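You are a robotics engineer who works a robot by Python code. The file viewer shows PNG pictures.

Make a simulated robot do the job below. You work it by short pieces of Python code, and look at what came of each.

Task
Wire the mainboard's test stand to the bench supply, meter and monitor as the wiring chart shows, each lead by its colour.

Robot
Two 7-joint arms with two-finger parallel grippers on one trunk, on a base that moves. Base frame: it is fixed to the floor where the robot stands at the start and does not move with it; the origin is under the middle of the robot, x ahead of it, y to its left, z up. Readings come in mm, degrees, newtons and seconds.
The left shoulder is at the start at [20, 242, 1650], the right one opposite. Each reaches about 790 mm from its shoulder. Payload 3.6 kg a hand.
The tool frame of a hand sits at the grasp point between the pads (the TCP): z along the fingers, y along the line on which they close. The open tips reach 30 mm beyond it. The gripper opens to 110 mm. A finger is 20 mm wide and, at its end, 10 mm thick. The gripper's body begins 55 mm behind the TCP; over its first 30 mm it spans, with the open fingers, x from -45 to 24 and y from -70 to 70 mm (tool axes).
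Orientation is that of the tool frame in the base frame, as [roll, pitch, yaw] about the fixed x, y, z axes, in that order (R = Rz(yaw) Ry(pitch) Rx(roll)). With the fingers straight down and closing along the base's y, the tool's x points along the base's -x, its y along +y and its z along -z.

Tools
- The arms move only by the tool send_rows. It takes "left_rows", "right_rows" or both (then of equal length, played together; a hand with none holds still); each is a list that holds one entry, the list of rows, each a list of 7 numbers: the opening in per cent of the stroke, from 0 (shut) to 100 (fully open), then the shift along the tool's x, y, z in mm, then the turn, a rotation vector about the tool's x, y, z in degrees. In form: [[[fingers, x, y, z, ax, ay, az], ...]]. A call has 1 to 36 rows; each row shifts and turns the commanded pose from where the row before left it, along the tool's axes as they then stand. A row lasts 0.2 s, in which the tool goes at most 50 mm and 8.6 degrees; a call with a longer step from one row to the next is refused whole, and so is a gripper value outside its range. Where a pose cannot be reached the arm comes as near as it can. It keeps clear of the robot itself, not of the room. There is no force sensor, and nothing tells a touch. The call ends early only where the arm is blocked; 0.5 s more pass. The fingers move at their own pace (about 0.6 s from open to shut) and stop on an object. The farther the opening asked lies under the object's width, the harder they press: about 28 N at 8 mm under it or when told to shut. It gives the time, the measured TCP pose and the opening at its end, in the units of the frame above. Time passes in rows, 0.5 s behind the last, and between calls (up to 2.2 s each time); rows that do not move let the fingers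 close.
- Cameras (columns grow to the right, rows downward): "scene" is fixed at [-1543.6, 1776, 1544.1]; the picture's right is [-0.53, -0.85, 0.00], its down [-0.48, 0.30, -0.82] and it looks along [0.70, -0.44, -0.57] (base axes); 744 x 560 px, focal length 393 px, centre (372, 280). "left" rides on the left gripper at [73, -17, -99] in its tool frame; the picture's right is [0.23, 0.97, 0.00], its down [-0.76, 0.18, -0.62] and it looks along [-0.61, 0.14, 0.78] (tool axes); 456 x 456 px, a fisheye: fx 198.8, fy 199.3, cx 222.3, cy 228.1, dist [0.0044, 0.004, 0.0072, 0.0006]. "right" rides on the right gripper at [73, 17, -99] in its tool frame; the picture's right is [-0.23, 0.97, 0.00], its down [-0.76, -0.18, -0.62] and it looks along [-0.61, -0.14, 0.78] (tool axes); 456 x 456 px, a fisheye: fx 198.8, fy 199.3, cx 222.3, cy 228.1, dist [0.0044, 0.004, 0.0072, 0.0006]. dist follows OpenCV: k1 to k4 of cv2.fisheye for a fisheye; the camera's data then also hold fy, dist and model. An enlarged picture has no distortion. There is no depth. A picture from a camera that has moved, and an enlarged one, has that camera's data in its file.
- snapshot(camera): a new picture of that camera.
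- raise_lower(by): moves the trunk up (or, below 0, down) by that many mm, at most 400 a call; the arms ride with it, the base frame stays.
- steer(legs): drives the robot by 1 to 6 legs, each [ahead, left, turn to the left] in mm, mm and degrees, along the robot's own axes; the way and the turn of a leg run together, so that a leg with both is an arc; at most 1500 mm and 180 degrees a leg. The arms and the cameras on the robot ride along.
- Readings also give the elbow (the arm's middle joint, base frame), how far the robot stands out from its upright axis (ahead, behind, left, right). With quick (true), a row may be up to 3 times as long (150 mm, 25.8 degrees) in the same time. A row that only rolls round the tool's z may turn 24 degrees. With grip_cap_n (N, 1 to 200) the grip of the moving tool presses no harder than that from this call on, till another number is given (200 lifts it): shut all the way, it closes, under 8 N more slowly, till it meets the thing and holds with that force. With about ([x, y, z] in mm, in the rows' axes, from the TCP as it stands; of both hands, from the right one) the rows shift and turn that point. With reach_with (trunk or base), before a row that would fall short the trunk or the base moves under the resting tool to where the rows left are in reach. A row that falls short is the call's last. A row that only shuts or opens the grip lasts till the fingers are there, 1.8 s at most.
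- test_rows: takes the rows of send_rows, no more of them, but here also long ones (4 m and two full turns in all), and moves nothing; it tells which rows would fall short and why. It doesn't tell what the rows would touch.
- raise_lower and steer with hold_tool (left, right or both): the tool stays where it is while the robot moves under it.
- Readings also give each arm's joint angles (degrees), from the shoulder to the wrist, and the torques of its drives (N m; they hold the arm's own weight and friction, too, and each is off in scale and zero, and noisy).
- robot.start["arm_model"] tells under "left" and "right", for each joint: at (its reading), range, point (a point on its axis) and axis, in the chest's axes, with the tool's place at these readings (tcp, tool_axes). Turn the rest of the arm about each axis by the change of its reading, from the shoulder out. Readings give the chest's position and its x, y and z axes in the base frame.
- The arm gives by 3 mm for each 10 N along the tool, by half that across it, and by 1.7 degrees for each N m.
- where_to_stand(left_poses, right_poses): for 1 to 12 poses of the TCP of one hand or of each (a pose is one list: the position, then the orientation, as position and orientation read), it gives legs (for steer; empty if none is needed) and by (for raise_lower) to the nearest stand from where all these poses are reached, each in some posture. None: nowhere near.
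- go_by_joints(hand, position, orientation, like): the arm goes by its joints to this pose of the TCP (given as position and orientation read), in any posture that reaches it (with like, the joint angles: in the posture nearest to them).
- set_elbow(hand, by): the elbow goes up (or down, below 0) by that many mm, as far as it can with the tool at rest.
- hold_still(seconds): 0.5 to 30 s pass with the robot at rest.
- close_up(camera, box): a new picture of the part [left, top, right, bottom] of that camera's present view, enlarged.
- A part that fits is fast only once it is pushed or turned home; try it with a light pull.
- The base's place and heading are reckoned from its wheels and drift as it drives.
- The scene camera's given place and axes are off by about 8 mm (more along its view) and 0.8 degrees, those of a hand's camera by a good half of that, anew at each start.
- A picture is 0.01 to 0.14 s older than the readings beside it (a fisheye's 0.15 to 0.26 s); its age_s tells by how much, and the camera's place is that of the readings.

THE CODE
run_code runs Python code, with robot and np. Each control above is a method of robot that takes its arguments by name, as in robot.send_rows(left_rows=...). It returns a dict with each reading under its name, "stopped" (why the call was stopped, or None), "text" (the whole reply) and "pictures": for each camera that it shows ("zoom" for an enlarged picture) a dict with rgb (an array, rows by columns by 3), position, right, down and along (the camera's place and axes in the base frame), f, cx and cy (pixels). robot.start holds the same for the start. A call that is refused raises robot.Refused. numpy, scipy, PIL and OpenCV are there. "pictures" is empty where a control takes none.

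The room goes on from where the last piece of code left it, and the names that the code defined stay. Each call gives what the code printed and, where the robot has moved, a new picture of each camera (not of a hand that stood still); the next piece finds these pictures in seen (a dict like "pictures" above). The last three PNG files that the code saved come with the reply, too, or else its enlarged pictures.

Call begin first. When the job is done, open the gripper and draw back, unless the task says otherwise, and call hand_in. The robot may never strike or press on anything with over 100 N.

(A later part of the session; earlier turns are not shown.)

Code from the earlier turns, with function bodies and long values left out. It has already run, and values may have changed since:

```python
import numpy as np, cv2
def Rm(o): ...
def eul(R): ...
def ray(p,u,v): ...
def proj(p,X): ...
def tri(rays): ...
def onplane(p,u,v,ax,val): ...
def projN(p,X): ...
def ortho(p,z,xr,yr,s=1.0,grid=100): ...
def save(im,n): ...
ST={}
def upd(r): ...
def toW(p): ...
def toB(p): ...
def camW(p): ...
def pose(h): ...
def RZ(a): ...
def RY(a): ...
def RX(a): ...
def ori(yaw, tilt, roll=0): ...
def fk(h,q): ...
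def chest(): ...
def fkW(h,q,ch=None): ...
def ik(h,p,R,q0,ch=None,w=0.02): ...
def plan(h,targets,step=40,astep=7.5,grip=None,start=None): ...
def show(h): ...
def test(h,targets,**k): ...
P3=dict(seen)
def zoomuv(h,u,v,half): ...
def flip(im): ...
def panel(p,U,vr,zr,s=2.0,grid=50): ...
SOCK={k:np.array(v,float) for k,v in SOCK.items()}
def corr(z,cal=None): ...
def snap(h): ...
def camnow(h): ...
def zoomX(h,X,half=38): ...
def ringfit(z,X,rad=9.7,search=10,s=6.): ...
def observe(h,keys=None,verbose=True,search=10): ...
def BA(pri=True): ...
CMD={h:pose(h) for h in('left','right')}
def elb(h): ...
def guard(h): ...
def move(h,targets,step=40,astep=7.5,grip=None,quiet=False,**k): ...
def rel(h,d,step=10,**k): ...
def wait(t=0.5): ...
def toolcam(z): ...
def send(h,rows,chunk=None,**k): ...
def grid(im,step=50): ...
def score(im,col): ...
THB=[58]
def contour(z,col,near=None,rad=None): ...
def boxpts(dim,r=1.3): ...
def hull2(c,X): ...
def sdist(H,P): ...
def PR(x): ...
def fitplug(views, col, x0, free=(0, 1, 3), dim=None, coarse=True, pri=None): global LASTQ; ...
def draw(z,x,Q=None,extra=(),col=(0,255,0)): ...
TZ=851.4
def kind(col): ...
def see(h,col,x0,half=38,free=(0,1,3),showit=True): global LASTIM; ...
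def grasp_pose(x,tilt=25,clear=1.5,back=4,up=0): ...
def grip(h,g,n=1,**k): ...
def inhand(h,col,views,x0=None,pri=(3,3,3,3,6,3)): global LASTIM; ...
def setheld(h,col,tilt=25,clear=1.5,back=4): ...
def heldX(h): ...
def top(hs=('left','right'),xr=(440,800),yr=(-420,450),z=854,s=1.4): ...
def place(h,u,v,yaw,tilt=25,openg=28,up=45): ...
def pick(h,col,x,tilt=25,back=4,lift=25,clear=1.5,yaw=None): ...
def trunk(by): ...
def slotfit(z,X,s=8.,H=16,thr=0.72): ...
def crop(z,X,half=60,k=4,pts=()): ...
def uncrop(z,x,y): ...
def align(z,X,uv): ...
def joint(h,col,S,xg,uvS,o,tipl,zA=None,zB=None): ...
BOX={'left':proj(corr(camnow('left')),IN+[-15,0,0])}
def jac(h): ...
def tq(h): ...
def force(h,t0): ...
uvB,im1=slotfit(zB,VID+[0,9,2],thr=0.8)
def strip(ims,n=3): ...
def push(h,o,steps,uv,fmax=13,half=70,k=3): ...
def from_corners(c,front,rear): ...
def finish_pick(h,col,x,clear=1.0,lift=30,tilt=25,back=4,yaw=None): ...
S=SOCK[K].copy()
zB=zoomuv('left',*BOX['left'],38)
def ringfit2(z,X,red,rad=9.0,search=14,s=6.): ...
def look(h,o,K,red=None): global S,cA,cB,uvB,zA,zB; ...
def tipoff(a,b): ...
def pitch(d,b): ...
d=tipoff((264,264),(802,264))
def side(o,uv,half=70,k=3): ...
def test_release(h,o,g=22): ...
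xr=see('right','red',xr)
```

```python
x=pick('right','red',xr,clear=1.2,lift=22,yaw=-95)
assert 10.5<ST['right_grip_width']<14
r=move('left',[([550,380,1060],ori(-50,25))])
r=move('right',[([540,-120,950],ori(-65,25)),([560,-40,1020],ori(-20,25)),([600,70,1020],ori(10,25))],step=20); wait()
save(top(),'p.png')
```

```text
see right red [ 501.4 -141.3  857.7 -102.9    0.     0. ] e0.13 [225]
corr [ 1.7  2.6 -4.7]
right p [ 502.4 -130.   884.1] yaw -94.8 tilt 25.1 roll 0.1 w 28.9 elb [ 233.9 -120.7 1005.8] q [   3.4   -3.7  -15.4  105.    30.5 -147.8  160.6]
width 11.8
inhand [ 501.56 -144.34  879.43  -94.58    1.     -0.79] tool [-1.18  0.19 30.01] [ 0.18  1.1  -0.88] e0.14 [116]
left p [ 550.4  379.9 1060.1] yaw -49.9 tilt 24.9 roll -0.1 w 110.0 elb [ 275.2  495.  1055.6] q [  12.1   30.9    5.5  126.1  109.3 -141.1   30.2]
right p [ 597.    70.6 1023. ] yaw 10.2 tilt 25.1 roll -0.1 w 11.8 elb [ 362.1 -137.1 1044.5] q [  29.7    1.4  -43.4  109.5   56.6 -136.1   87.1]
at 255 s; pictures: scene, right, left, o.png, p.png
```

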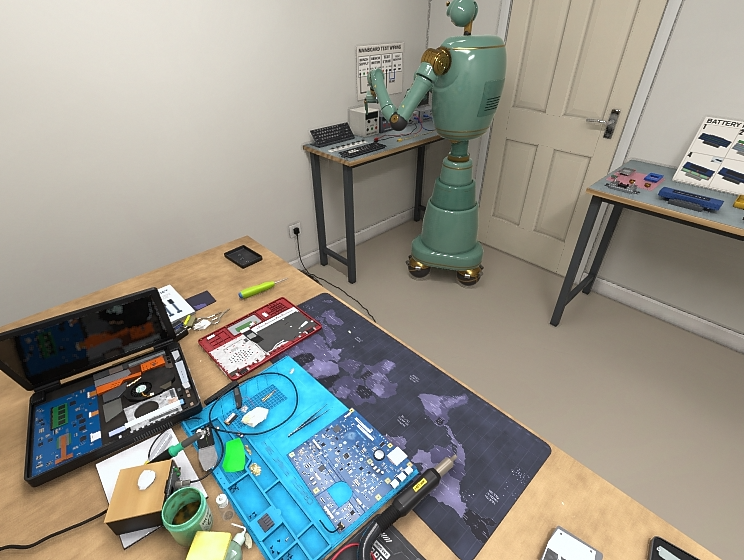

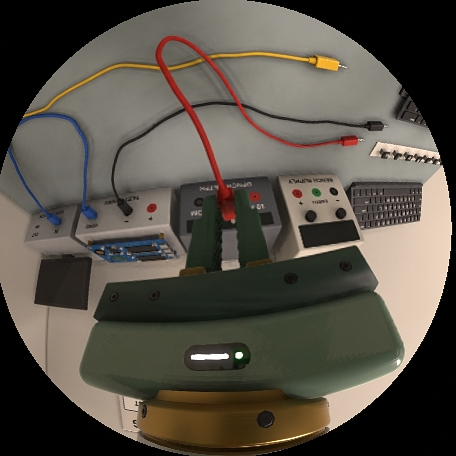

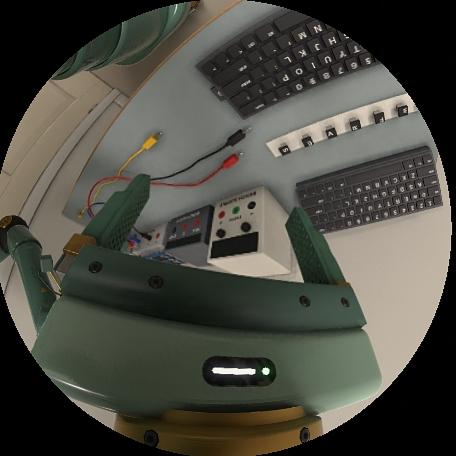

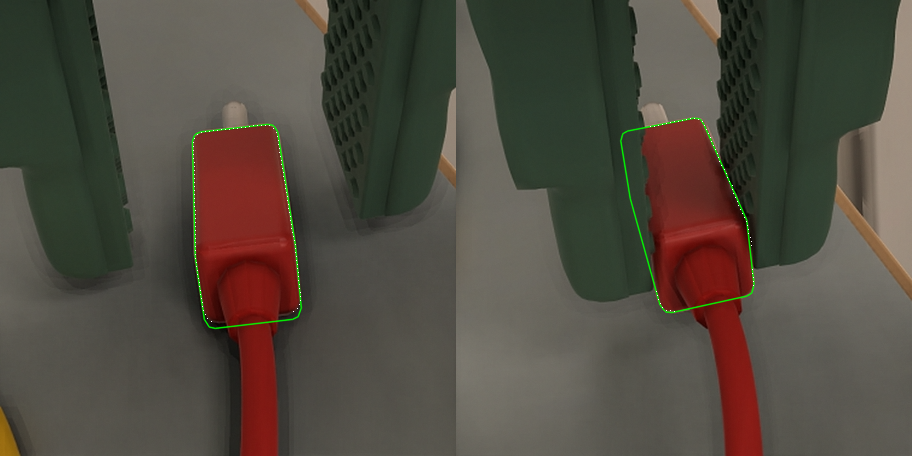

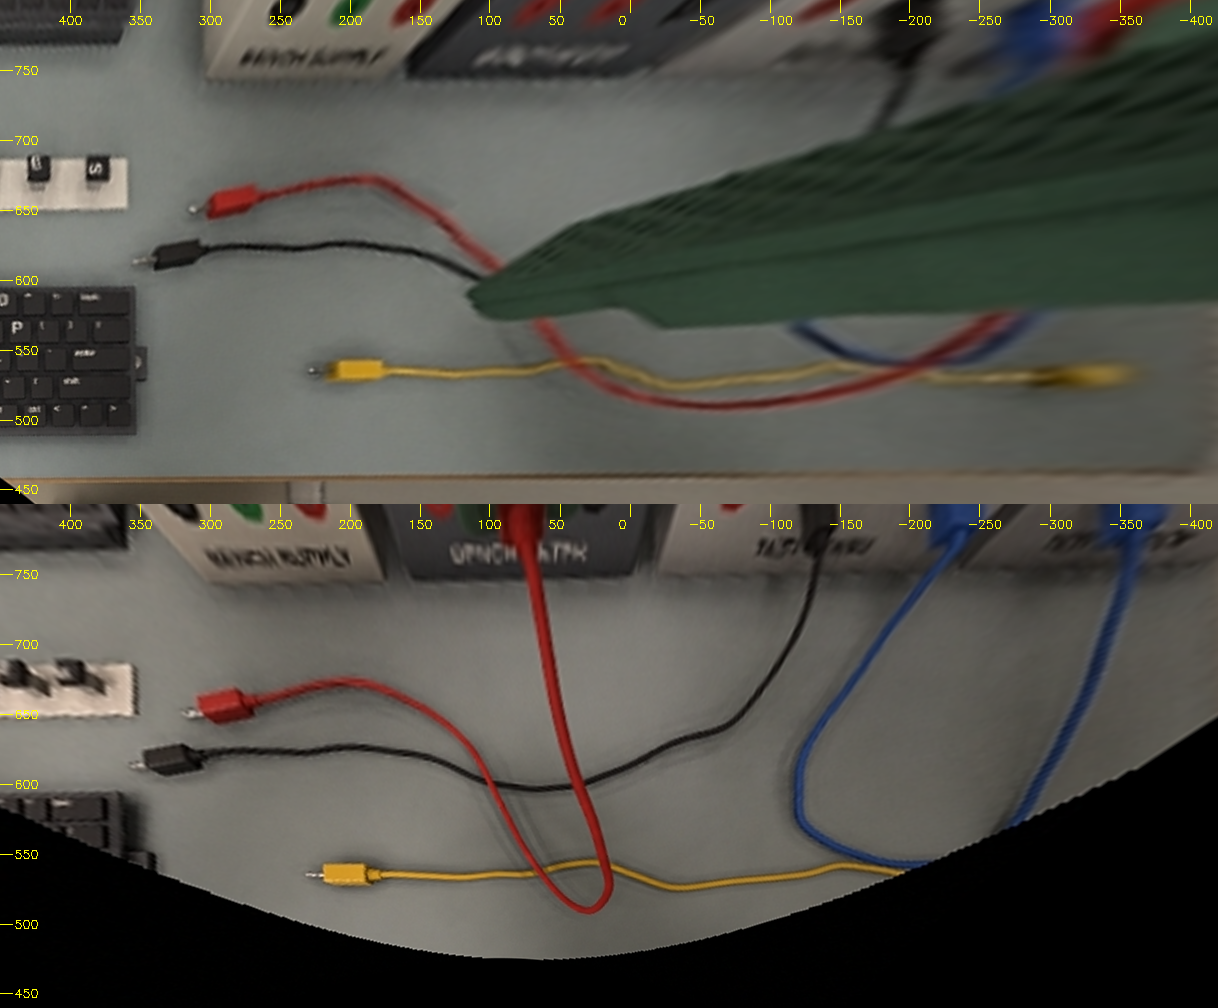

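```python
K='m10'; S=SOCK[K].copy()
r=move('right',[([675,S[1]-1,1000],ori(5,25)),([S[0]-60,S[1]-1,S[2]+26],ori(0.0,25))],step=15)
r=move('left',[([630,345,990],ori(-75,45))]); wait()
BOX['left']=proj(corr(camnow('left')),S+[-20,0,0])
look('right','left',K)
```

```text
right p [684.6 127.5 923. ] yaw 0.2 tilt 25.4 roll 0.1 w 11.8 elb [ 412.4  -90.2 1092.9] q [ 42.6  -6.5 -53.6  66.8  37.  -96.2  81.2]
left p [630.7 344.7 987.8] yaw -75.1 tilt 45.1 roll 0.1 w 110.0 elb [ 327.4  403.8 1036.2] q [  21.7   11.9   13.7   92.3  103.8 -133.5  -23.5]
ring [746.1 126.5 895. ] r 9.14 150
ring [746.1 127.4 895.7] r 9.06 374
at 260 s; pictures: scene, right, left, o.png
```

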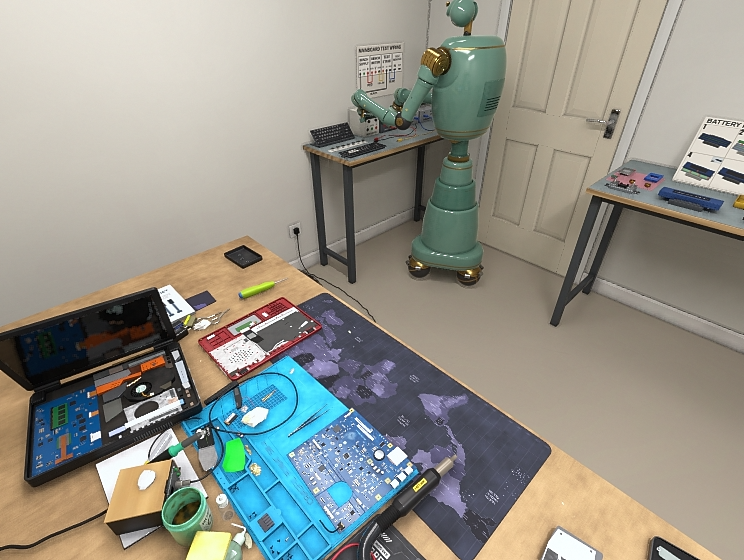

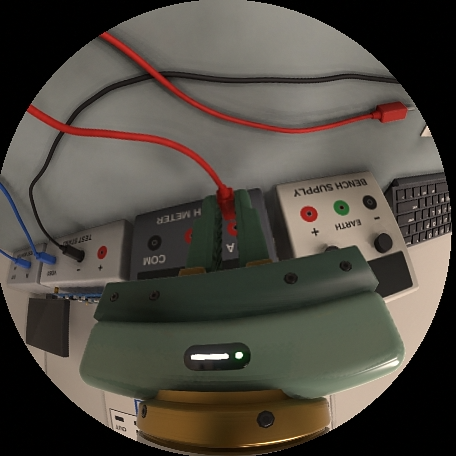

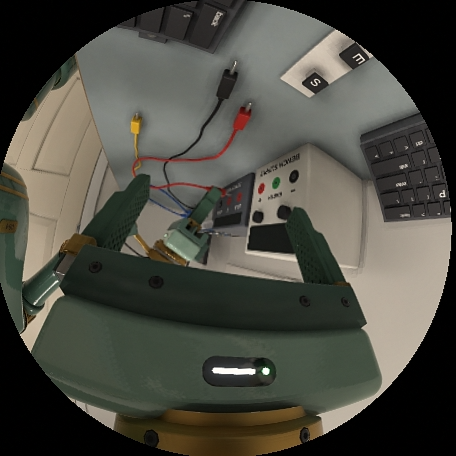

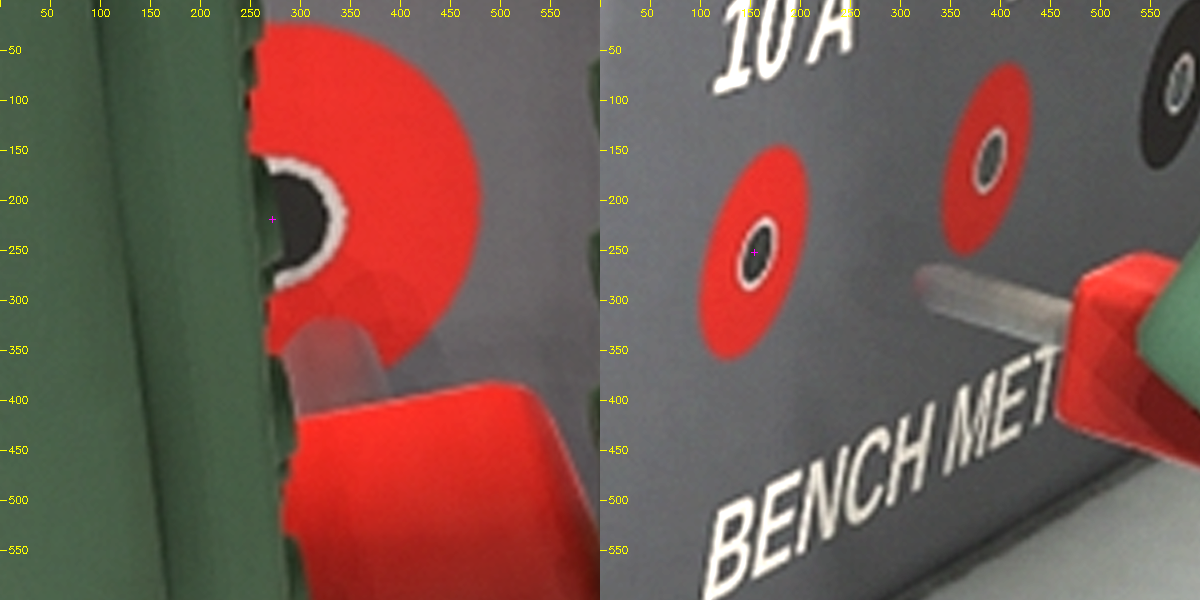

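```python
d=tipoff((332,364),(936,286)); pitch(d,(1068,324))
print(test('right',(CMD['right'][0]+[42,0,0],None)))
r=rel('right',[d[0]-5,d[1],d[2]],step=4); wait(); t0=tq('right')
look('right','left',K)
```

```text
S-tip [17.09  0.18 -1.61] [0.1, 0.1]
axis [12.2 -0.  -0.3] pitch up -1.3
every row is in reach
right p [697.4 126.3 923.1] yaw 0.1 tilt 25.4 roll 0.1 w 11.8 elb [ 421.3  -87.9 1096.7] q [ 44.4  -7.3 -53.3  63.2  36.9 -93.8  79.5]
ring [746.1 127.4 895.2] r 9.12 135
ring [746.1 127.6 895.6] r 9.08 343
at 262 s; pictures: scene, right, o.png
```

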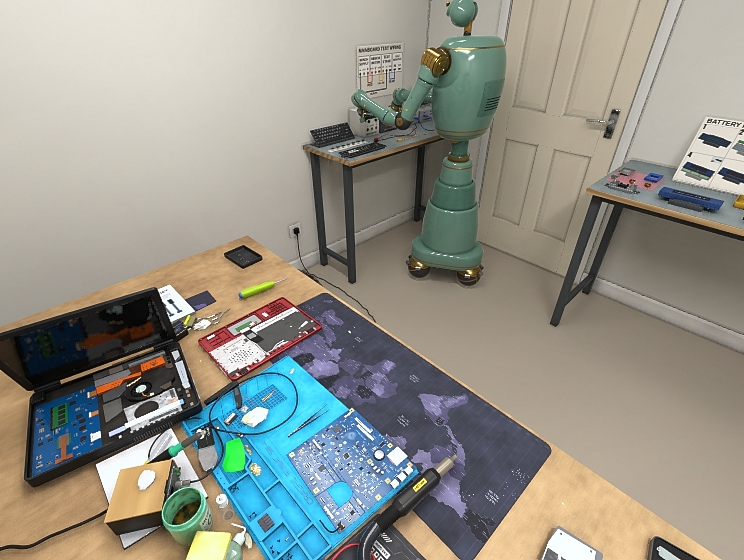

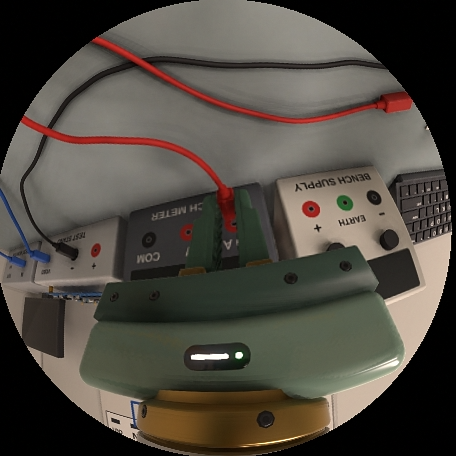

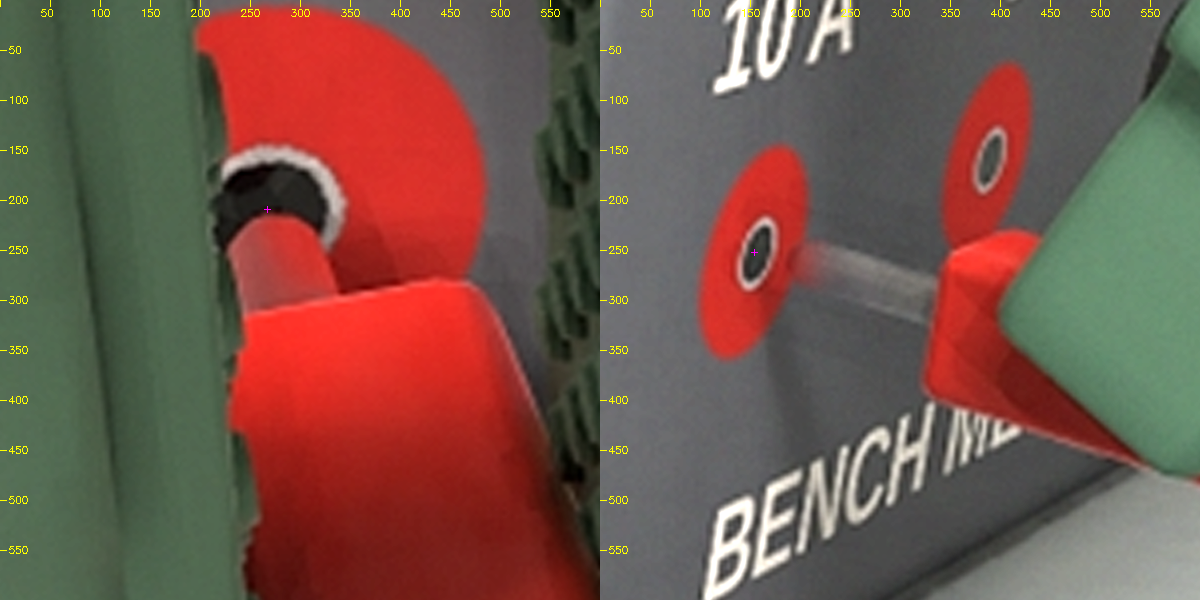

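```python
d=tipoff((279,262),(804,262))
r=rel('right',[1.5,d[1],d[2]],step=2); wait(); t0=tq('right')
push('right','left',[4,4,4,3,3,3,2,2,2],uvB,fmax=14,half=65,k=2)
```

```text
S-tip [ 4.95 -0.26 -0.32] [0.2, 0.2]
right p [697.1 125.5 923.5] yaw 0.3 tilt 25.4 roll 0.2 w 11.8 elb [ 422.5  -89.7 1094.9] q [ 44.5  -7.3 -53.3  62.9  36.9 -93.4  79.2]
4 pose [701.8 125.7 921.9] cmd [703.7 125.7 919.7] F [ 0.3 -0.2 -0.7]
4 pose [704.8 126.4 922.7] cmd [707.7 125.7 919.7] F [ 3.7 -0.7  1.3]
4 pose [708.9 126.6 921.5] cmd [711.7 125.7 919.7] F [ 4.  -1.  -0.2]
3 pose [712.  127.3 923.3] cmd [714.7 125.7 919.7] F [ 6.7 -0.8  1.6]
3 pose [711.7 126.8 922.4] cmd [717.7 125.7 919.7] F [10.3 -0.4  1.7]
3 pose [714.9 126.8 921.7] cmd [720.7 125.7 919.7] F [ 8.2 -1.4  1.3]
2 pose [715.2 126.9 921.7] cmd [722.7 125.7 919.7] F [11.2  0.5 -0.2]
2 pose [715.4 127.  921.9] cmd [724.7 125.7 919.7] F [18.3  1.9 -0.3]
at 272 s; pictures: scene, right, o.png
```

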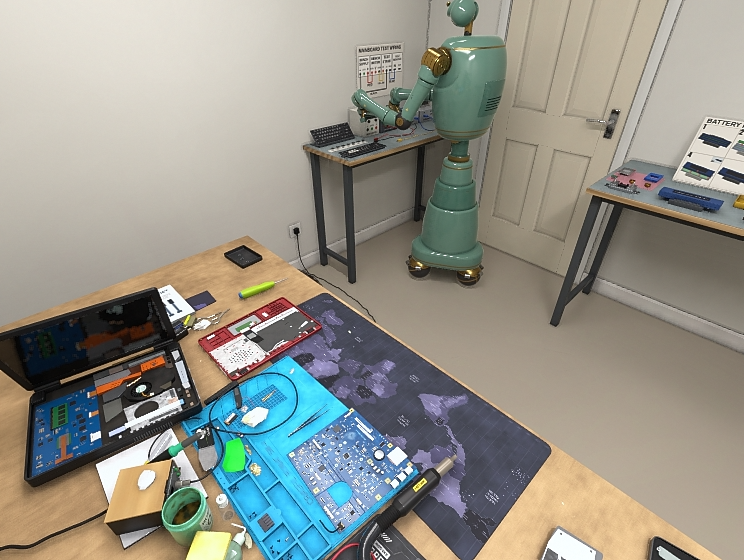

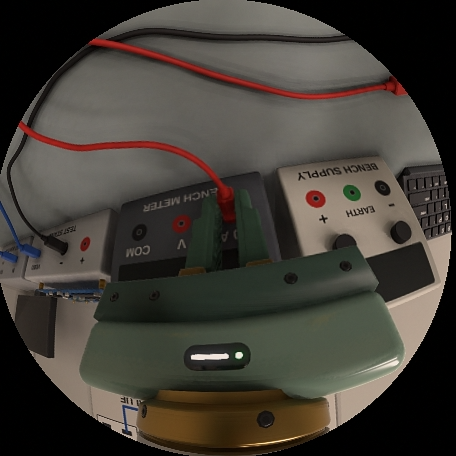

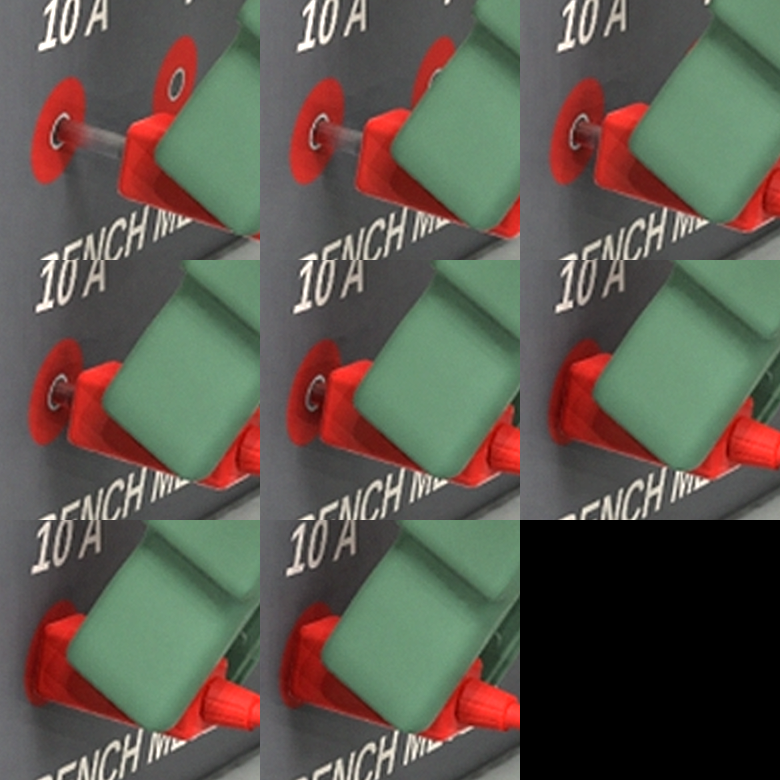

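```python
def test_release(h,o,g=22,back=7.5):
    push(h,o,[-back,-3.5,6,-2.5],uvB,fmax=28,half=60,k=2)
    grip(h,g); rel(h,[-20,0,30],step=12,quiet=True); wait()
    save(flip(zoomuv(o,*BOX[o],38)['rgb']),'q.png')
test_release('right','left')
r=move('right',[([640,80,1000],ori(0,25)),([580,-20,1050],ori(10,15))])
r=move('left',[([580,300,1050],ori(0,20))],grip=26); wait()
save(top(),'p.png')
```

```text
-7.5 pose [715.1 126.8 921.4] cmd [717.2 125.7 919.7] F [ 0.7 -1.8  2. ]
-3.5 pose [715.5 126.5 922.4] cmd [713.7 125.7 919.7] F [-7.2 -3.3  2.5]
6 pose [715.8 126.6 922.8] cmd [719.7 125.7 919.7] F [ 2.6 -2.1  2.7]
-2.5 pose [715.5 126.6 922.6] cmd [717.2 125.7 919.7] F [ 0.  -1.9 -0.7]
right p [ 578.8  -23.1 1053. ] yaw 10.2 tilt 15.7 roll -0.0 w 24.0 elb [ 387.9 -223.3 1070.6] q [  35.8   16.8  -38.9  119.5  103.  -163.2  114.8]
left p [ 582.3  299.3 1049.6] yaw 0.3 tilt 20.0 roll 0.5 w 28.9 elb [ 329.1  417.6 1041.9] q [  22.6   17.4  -18.7  125.9   93.6 -165.3  104. ]
at 285 s; pictures: scene, right, left, o.png, q.png, p.png
```

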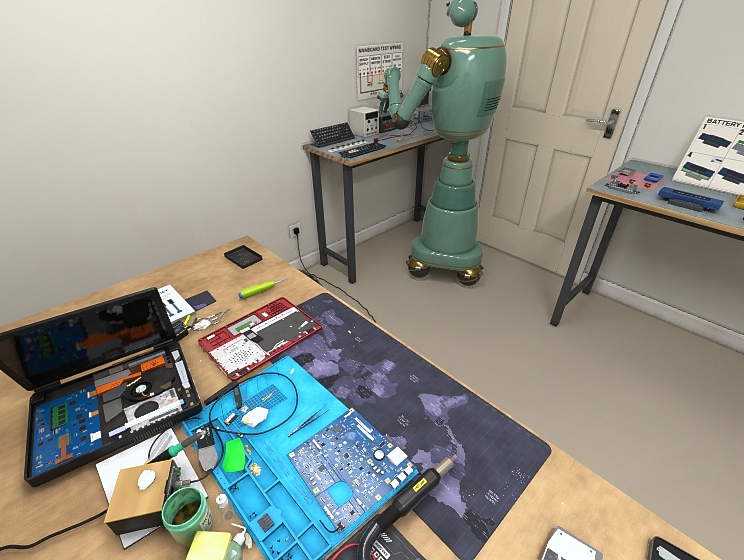

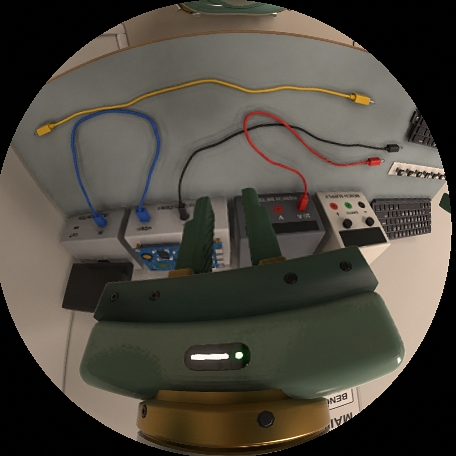

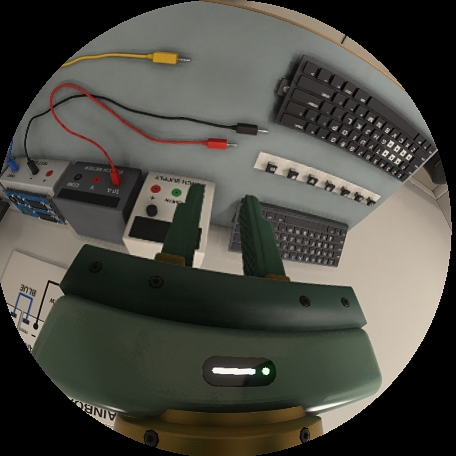

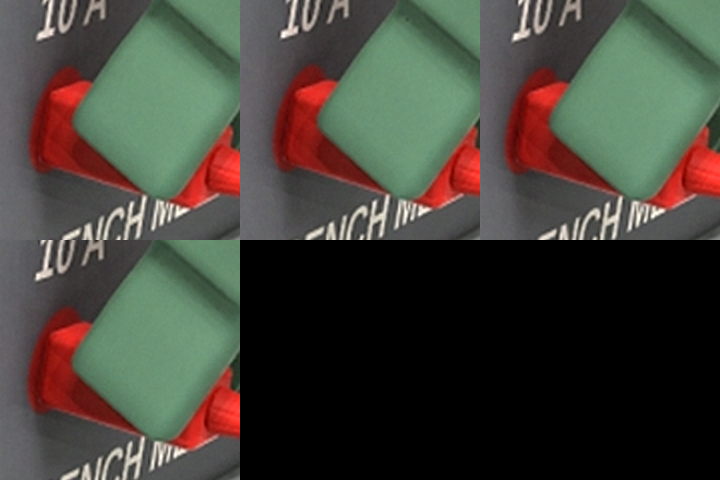

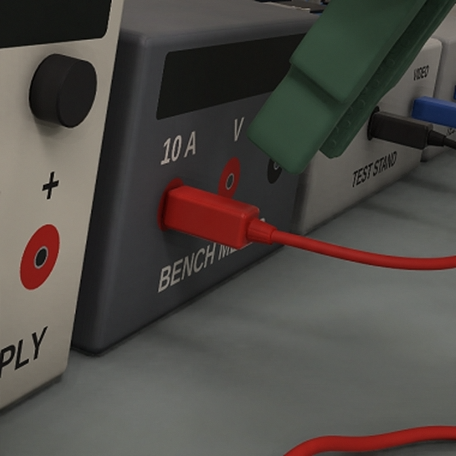

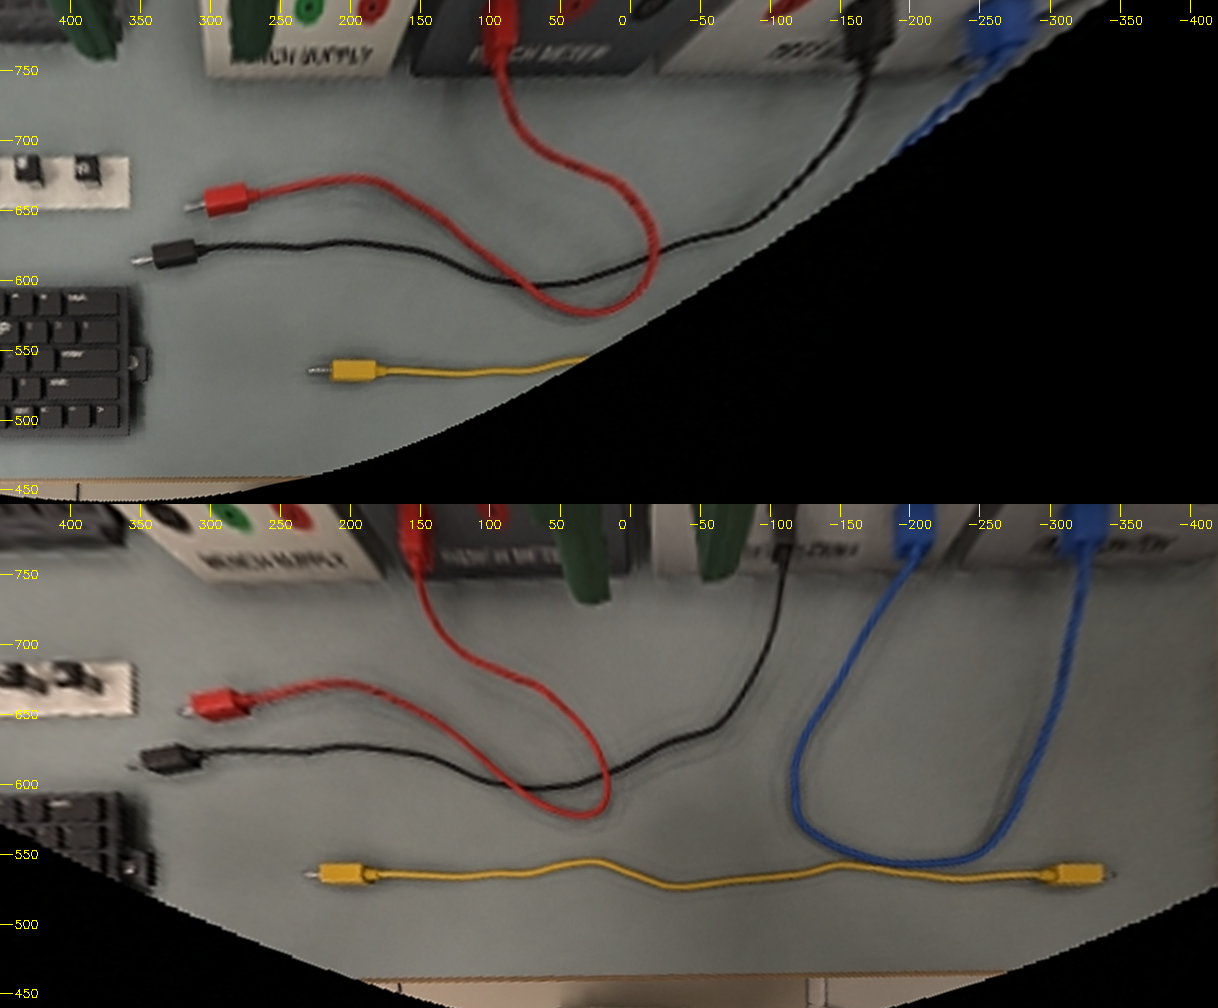

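```python
r=move('right',[([600,-60,1010],ori(20,30))])
r=upd(robot.set_elbow(hand='left',by=-40))
xr=np.array([657,289,TZ+6.3,98,0,0])
r=move('left',[([610,280,990],ori(0,30))])
z=zoomX('left',xr[:3],38)
r=move('left',[([625,275,970],ori(45,25))])
y=xr.copy(); y[3]=90; p,R=grasp_pose(y,up=45)
r=move('left',[(p+[-15,0,0],R)]); wait()
xr=see('left','red',xr)
wait(); zk=zoomX('right',[735,240,945],50)
save(np.hstack([flip(LASTIM),flip(zk['rgb'])]),'o.png')
```

```text
right p [ 598.5  -61.5 1014.2] yaw 20.1 tilt 30.1 roll -0.1 w 24.0 elb [ 310.8 -244.3 1036.6] q [  18.4   20.3  -26.4  122.7   59.4 -117.6   56.3]
left p [612.7 278.7 988.8] yaw 0.2 tilt 29.4 roll 0.1 w 28.9 elb [ 298.9  419.5 1033.7] q [  16.3   18.5  -24.9  118.4   48.5 -117.6   69.9]
left p [625.2 274.  968.2] yaw 45.2 tilt 24.8 roll 0.4 w 28.9 elb [ 315.   299.5 1026. ] q [  19.4   -4.3  -17.4  102.4   28.2 -135.2  104.8]
left p [642.6 277.5 927.3] yaw 89.8 tilt 25.1 roll 0.3 w 28.9 elb [ 362.6  261.9 1056.4] q [  29.2  -12.3   -9.6   76.7   20.7 -139.2  148.2]
see left red [656.6 289.4 857.7 100.2   0.    0. ] e0.12 [217]
at 292 s; pictures: scene, right, left, o.png
```

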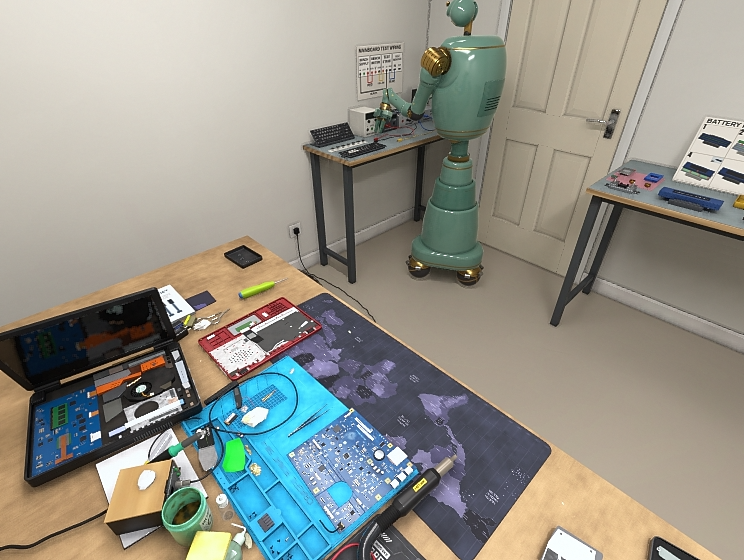

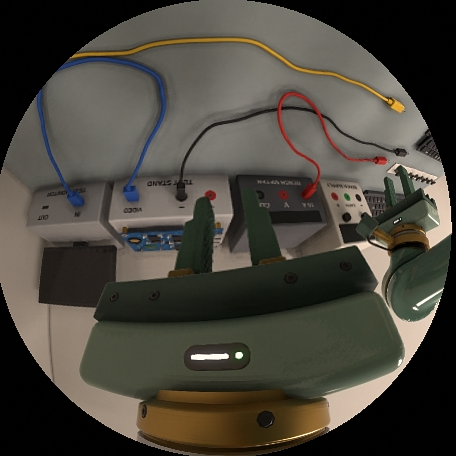

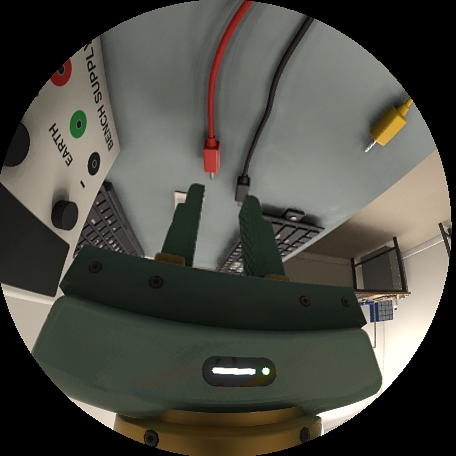

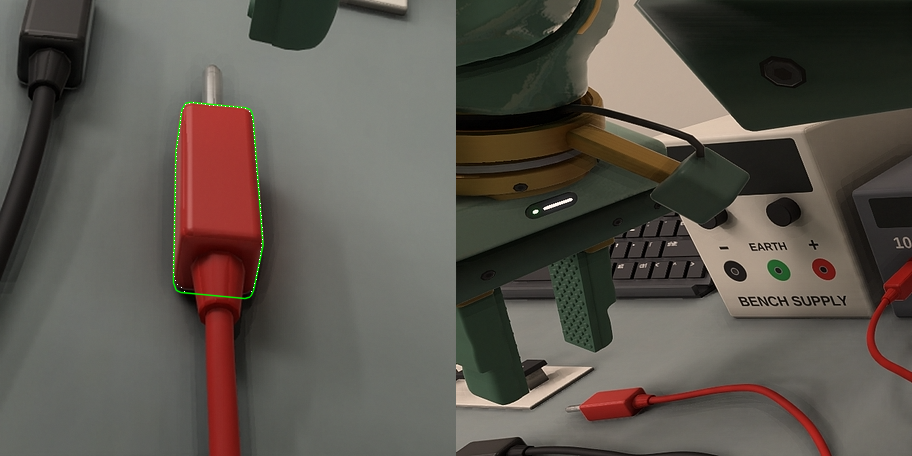

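```python
print('knob',tri([ray(corr(zk),455-322,455-211),ray(camW(P3['left']),205,216)]))
y=xr.copy(); y[3]=91
r=move('left',grasp_pose(y,up=35),grip=24)
x=pick('left','red',xr,clear=1.2,lift=25,yaw=91)
assert 10.5<ST['left_grip_width']<14
K='s+'; S=SOCK[K].copy()
r=move('left',[([635,265,945],ori(75,25)),([640,215,950],ori(0,25)),([S[0]-62,S[1],S[2]+26],ori(0.3,25))],step=15); wait()
print(test('right',([640,-10,985],ori(75,45))))
```

```text
knob (array([751.9, 226.6, 939.5]), [1.1, 1.1])
left p [657.5 278.7 918.7] yaw 91.2 tilt 25.0 roll 0.3 w 26.8 elb [ 379.5  268.7 1065. ] q [  32.6  -11.3   -9.9   70.    20.2 -134.9  148.7]
see left red [657.4 288.3 857.7 100.6   0.    0. ] e0.12 [242]
corr [ 1.5 -1.8 -3.6]
left p [657.3 277.6 881.7] yaw 91.1 tilt 25.1 roll 0.3 w 26.8 elb [ 381.6  276.8 1062.6] q [  33.    -9.2  -13.1   63.2   18.9 -126.2  148.2]
width 11.9
inhand [659.15 293.57 881.49  91.39   0.73   0.71] tool [-4.21 -0.94 30.91] [0.16 0.83 0.43] e0.22 [133]
left p [682.4 203.1 919.5] yaw 0.2 tilt 24.9 roll 0.2 w 11.9 elb [ 381.2  380.1 1058.4] q [ 33.2  12.5 -42.4  87.   43.2 -99.4  71.2]
every row is in reach
at 301 s; pictures: scene, left, o.png
```

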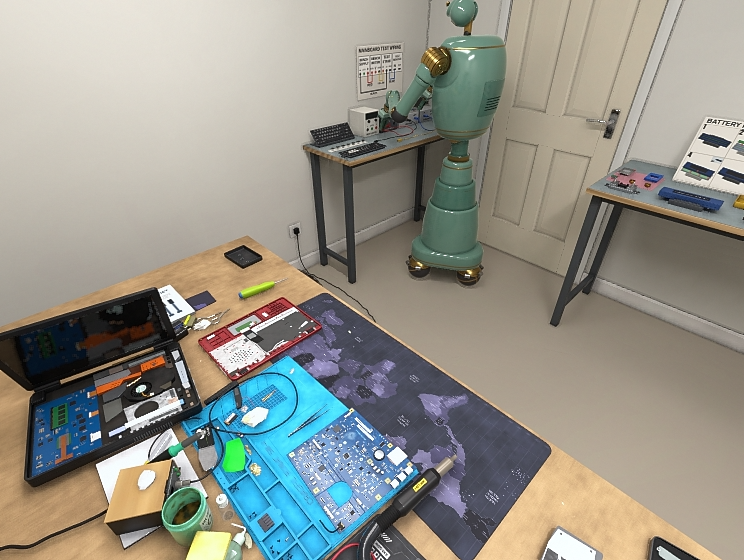

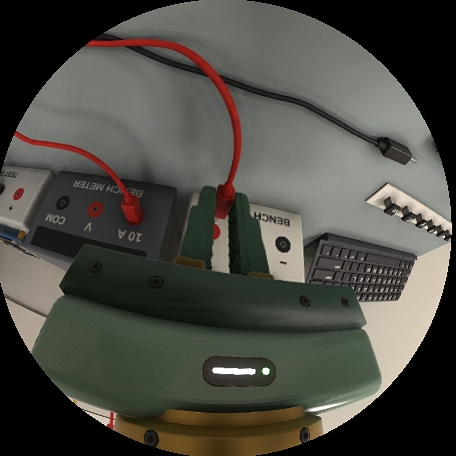

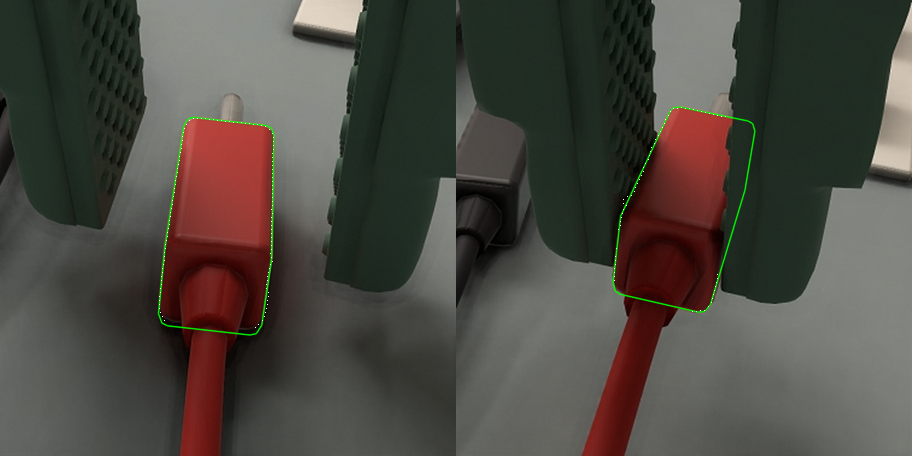

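```python
r=move('right',[([635,0,985],ori(72,45))],grip=100); wait(); print(ST['stands out'])
BOX['right']=proj(corr(camnow('right')),S+[-20,0,8])
look('left','right',K)
save(flip(zB['rgb']),'p.png')
```

```text
right p [633.8  -0.5 988.6] yaw 72.1 tilt 45.2 roll 0.1 w 109.5 elb [ 340.4 -261.9 1058. ] q [ 26.1  22.9 -27.8  99.1  86.5 -87.1 -15.6]
[541.0, 311.0, 363.0, 424.0]
ring [745.6 203.4 896.2] r 9.05 151
ring [745.6 199.  897.9] r 8.78 350
at 304 s; pictures: scene, right, o.png, p.png
```

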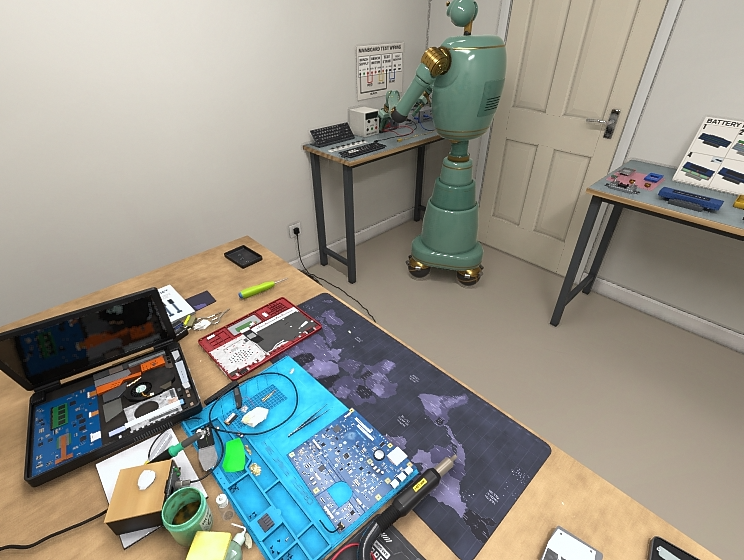

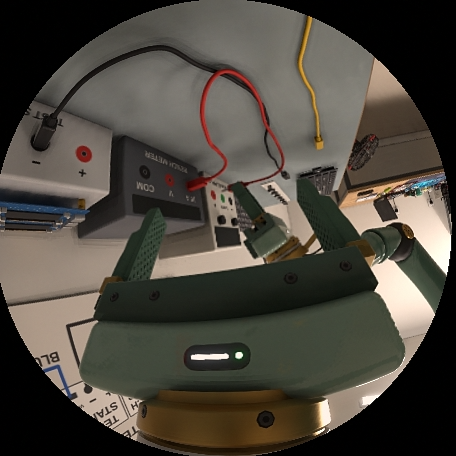

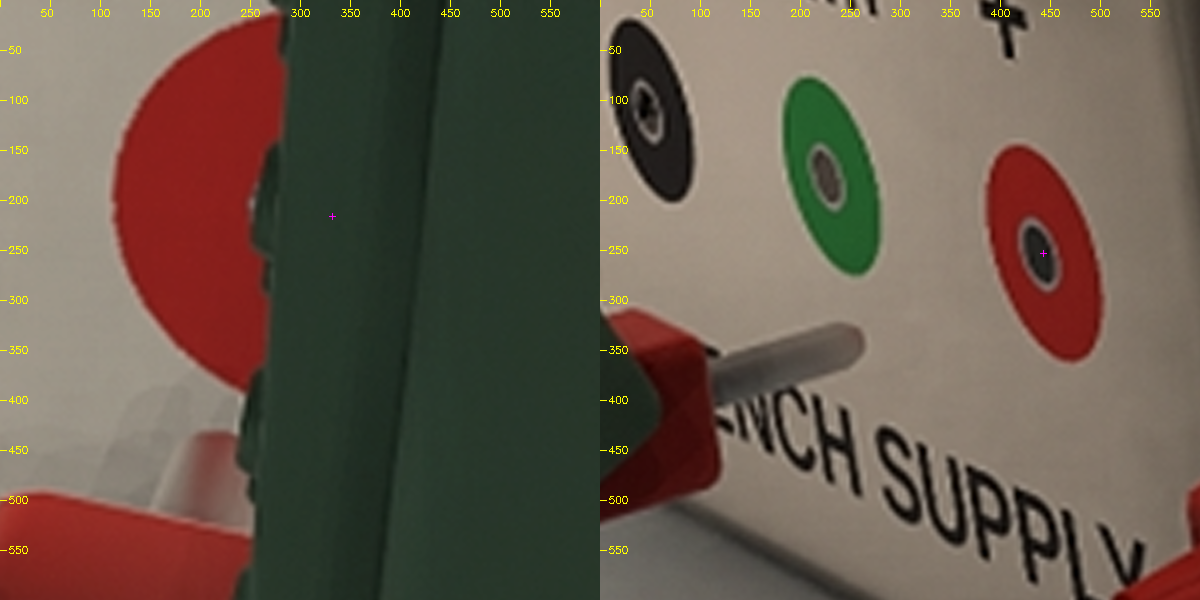

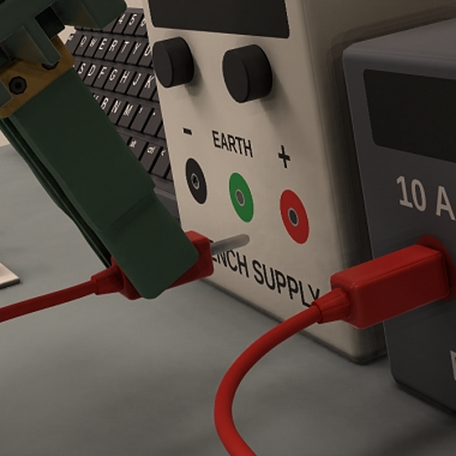

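```python
d=tipoff((214,480),(843,345)); pitch(d,(715,385))
r=rel('left',[d[0]-5,d[1],d[2]],step=4); wait(); t0=tq('left')
look('left','right',K)
```

```text
S-tip [18.85 -1.16  2.85] [0.0, 0.0]
axis [11.8  0.   0. ] pitch up 0.1
left p [698.4 202.9 922.5] yaw 0.1 tilt 24.9 roll 0.1 w 11.9 elb [ 385.8  377.1 1067.7] q [ 35.3  11.6 -42.1  83.7  43.4 -98.1  69.7]
ring [745.6 202.3 896.8] r 9.03 116
ring [745.6 199.2 897.8] r 8.80 345
at 306 s; pictures: scene, left, o.png
```

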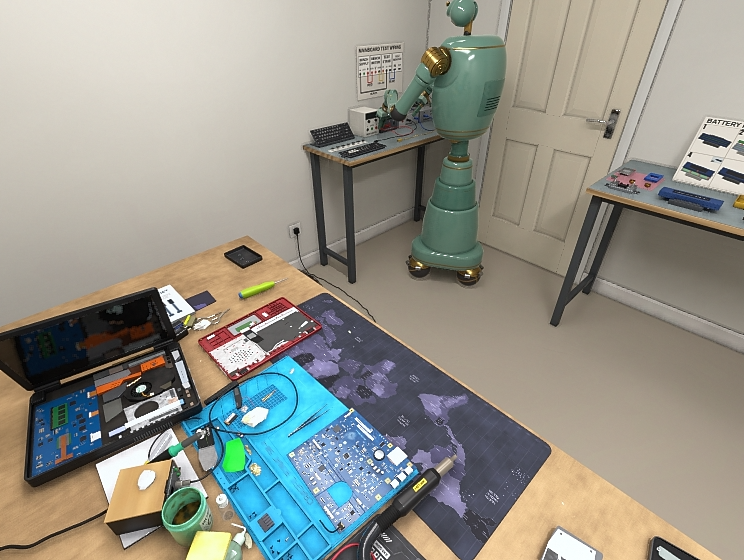

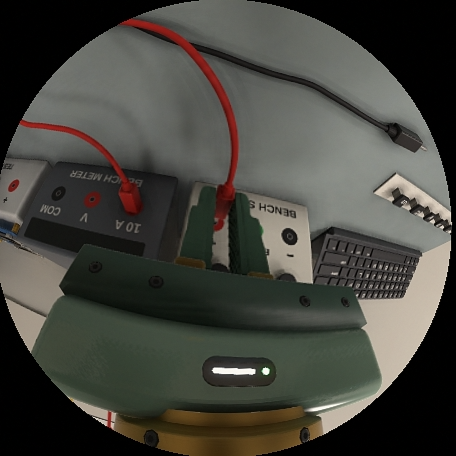

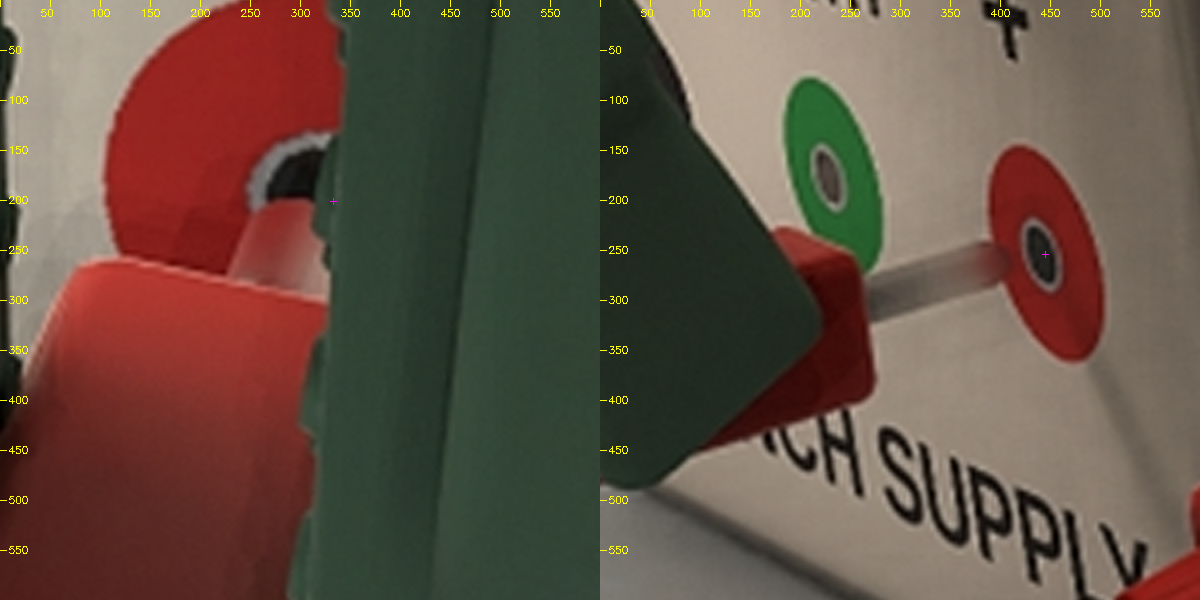

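```python
d=tipoff((295,250),(997,262))
r=rel('left',[1.5,d[1]+0.2,d[2]],step=2); wait(); t0=tq('left')
push('left','right',[4,4,4,3,3,3,2,2,2],uvB,fmax=14,half=65,k=2)
```

```text
S-tip [ 4.25 -0.73 -0.09] [0.2, 0.2]
left p [697.5 201.  921.2] yaw 0.2 tilt 24.8 roll 0.2 w 11.9 elb [ 387.2  374.7 1066.9] q [ 35.5  11.4 -42.2  83.2  43.3 -97.8  69.6]
4 pose [703.8 202.2 922.2] cmd [702.9 201.5 924. ] F [-1.5  0.1  1.5]
4 pose [706.3 202.5 922. ] cmd [706.9 201.5 924. ] F [ 2.7 -0.1  2. ]
4 pose [710.5 202.9 921.9] cmd [710.9 201.5 924. ] F [ 3.3 -0.4 -1.5]
3 pose [712.4 202.8 922.1] cmd [713.9 201.5 924. ] F [ 7.9 -1.6  0.4]
3 pose [715.5 201.1 923. ] cmd [716.9 201.5 924. ] F [10.2 -1.2 -0.4]
3 pose [716.4 202.5 921.9] cmd [719.9 201.5 924. ] F [11.3 -3.3 -0.8]
2 pose [716.5 202.6 922. ] cmd [721.9 201.5 924. ] F [14.6 -2.6 -0.6]
at 315 s; pictures: scene, left, o.png
```

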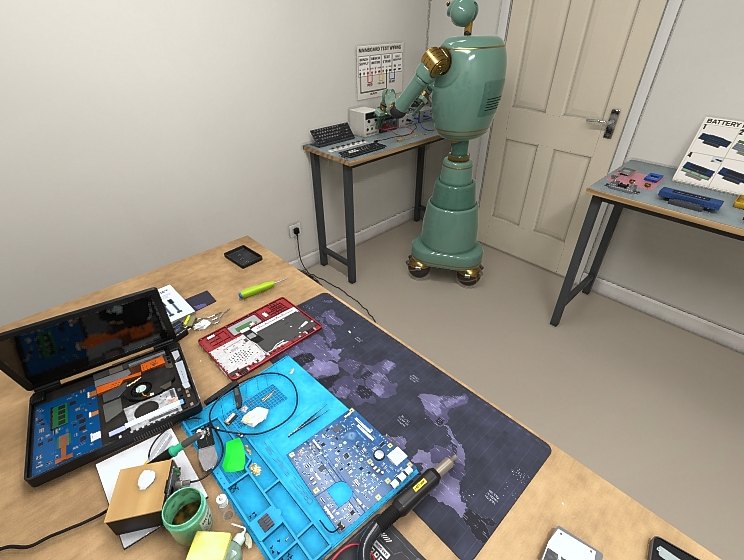

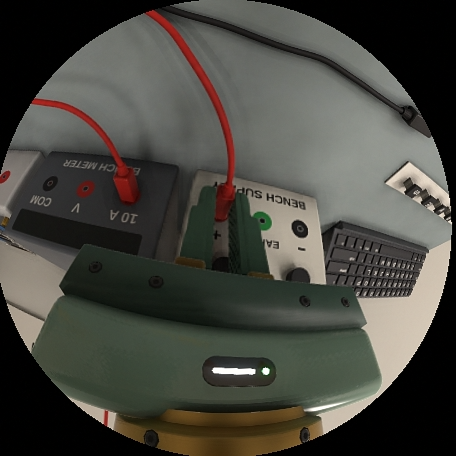

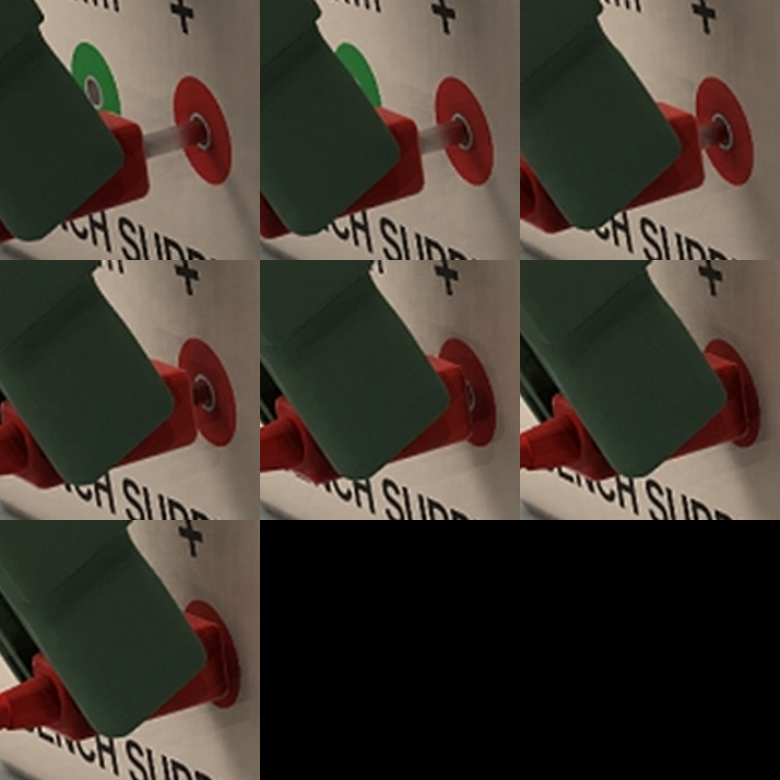

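```python
r=rel('left',[1.5,0,0],quiet=True)
test_release('left','right',back=7)
xk=np.array([620,326,TZ+6.3,99,0,0])
r=move('left',[([660,230,965],ori(10,25)),([630,300,955],ori(70,25)),grasp_pose(xk,up=30)],grip=24); wait()
z=zoomX('left',xk[:3]); save(grid(cv2.resize(np.clip(z['rgb']*1.6,0,255).astype('u1'),None,fx=2,fy=2,interpolation=cv2.INTER_CUBIC)),'p.png')
THB[0]=70
xk2=see('left','black',xk)
```

```text
-7 pose [716.3 202.7 921.7] cmd [716.4 201.5 924. ] F [ 2.3 -0.3  1.4]
-3.5 pose [716.2 202.7 921.5] cmd [712.9 201.5 924. ] F [-4.6  0.   1.5]
6 pose [716.4 202.7 921.9] cmd [718.9 201.5 924. ] F [ 7.7 -1.7  0.7]
-2.5 pose [716.3 202.6 921.8] cmd [716.4 201.5 924. ] F [ 4.4 -1.6  0.7]
left p [621.  315.9 914.5] yaw 99.4 tilt 25.3 roll -0.0 w 25.9 elb [ 350.4  275.2 1046. ] q [  25.9  -10.3   -5.3   80.1   21.3 -141.   153.6]
see left black [620.9 323.1 857.7  98.6   0.    0. ] e0.42 [216]
at 326 s; pictures: scene, left, o.png, q.png, p.png
```

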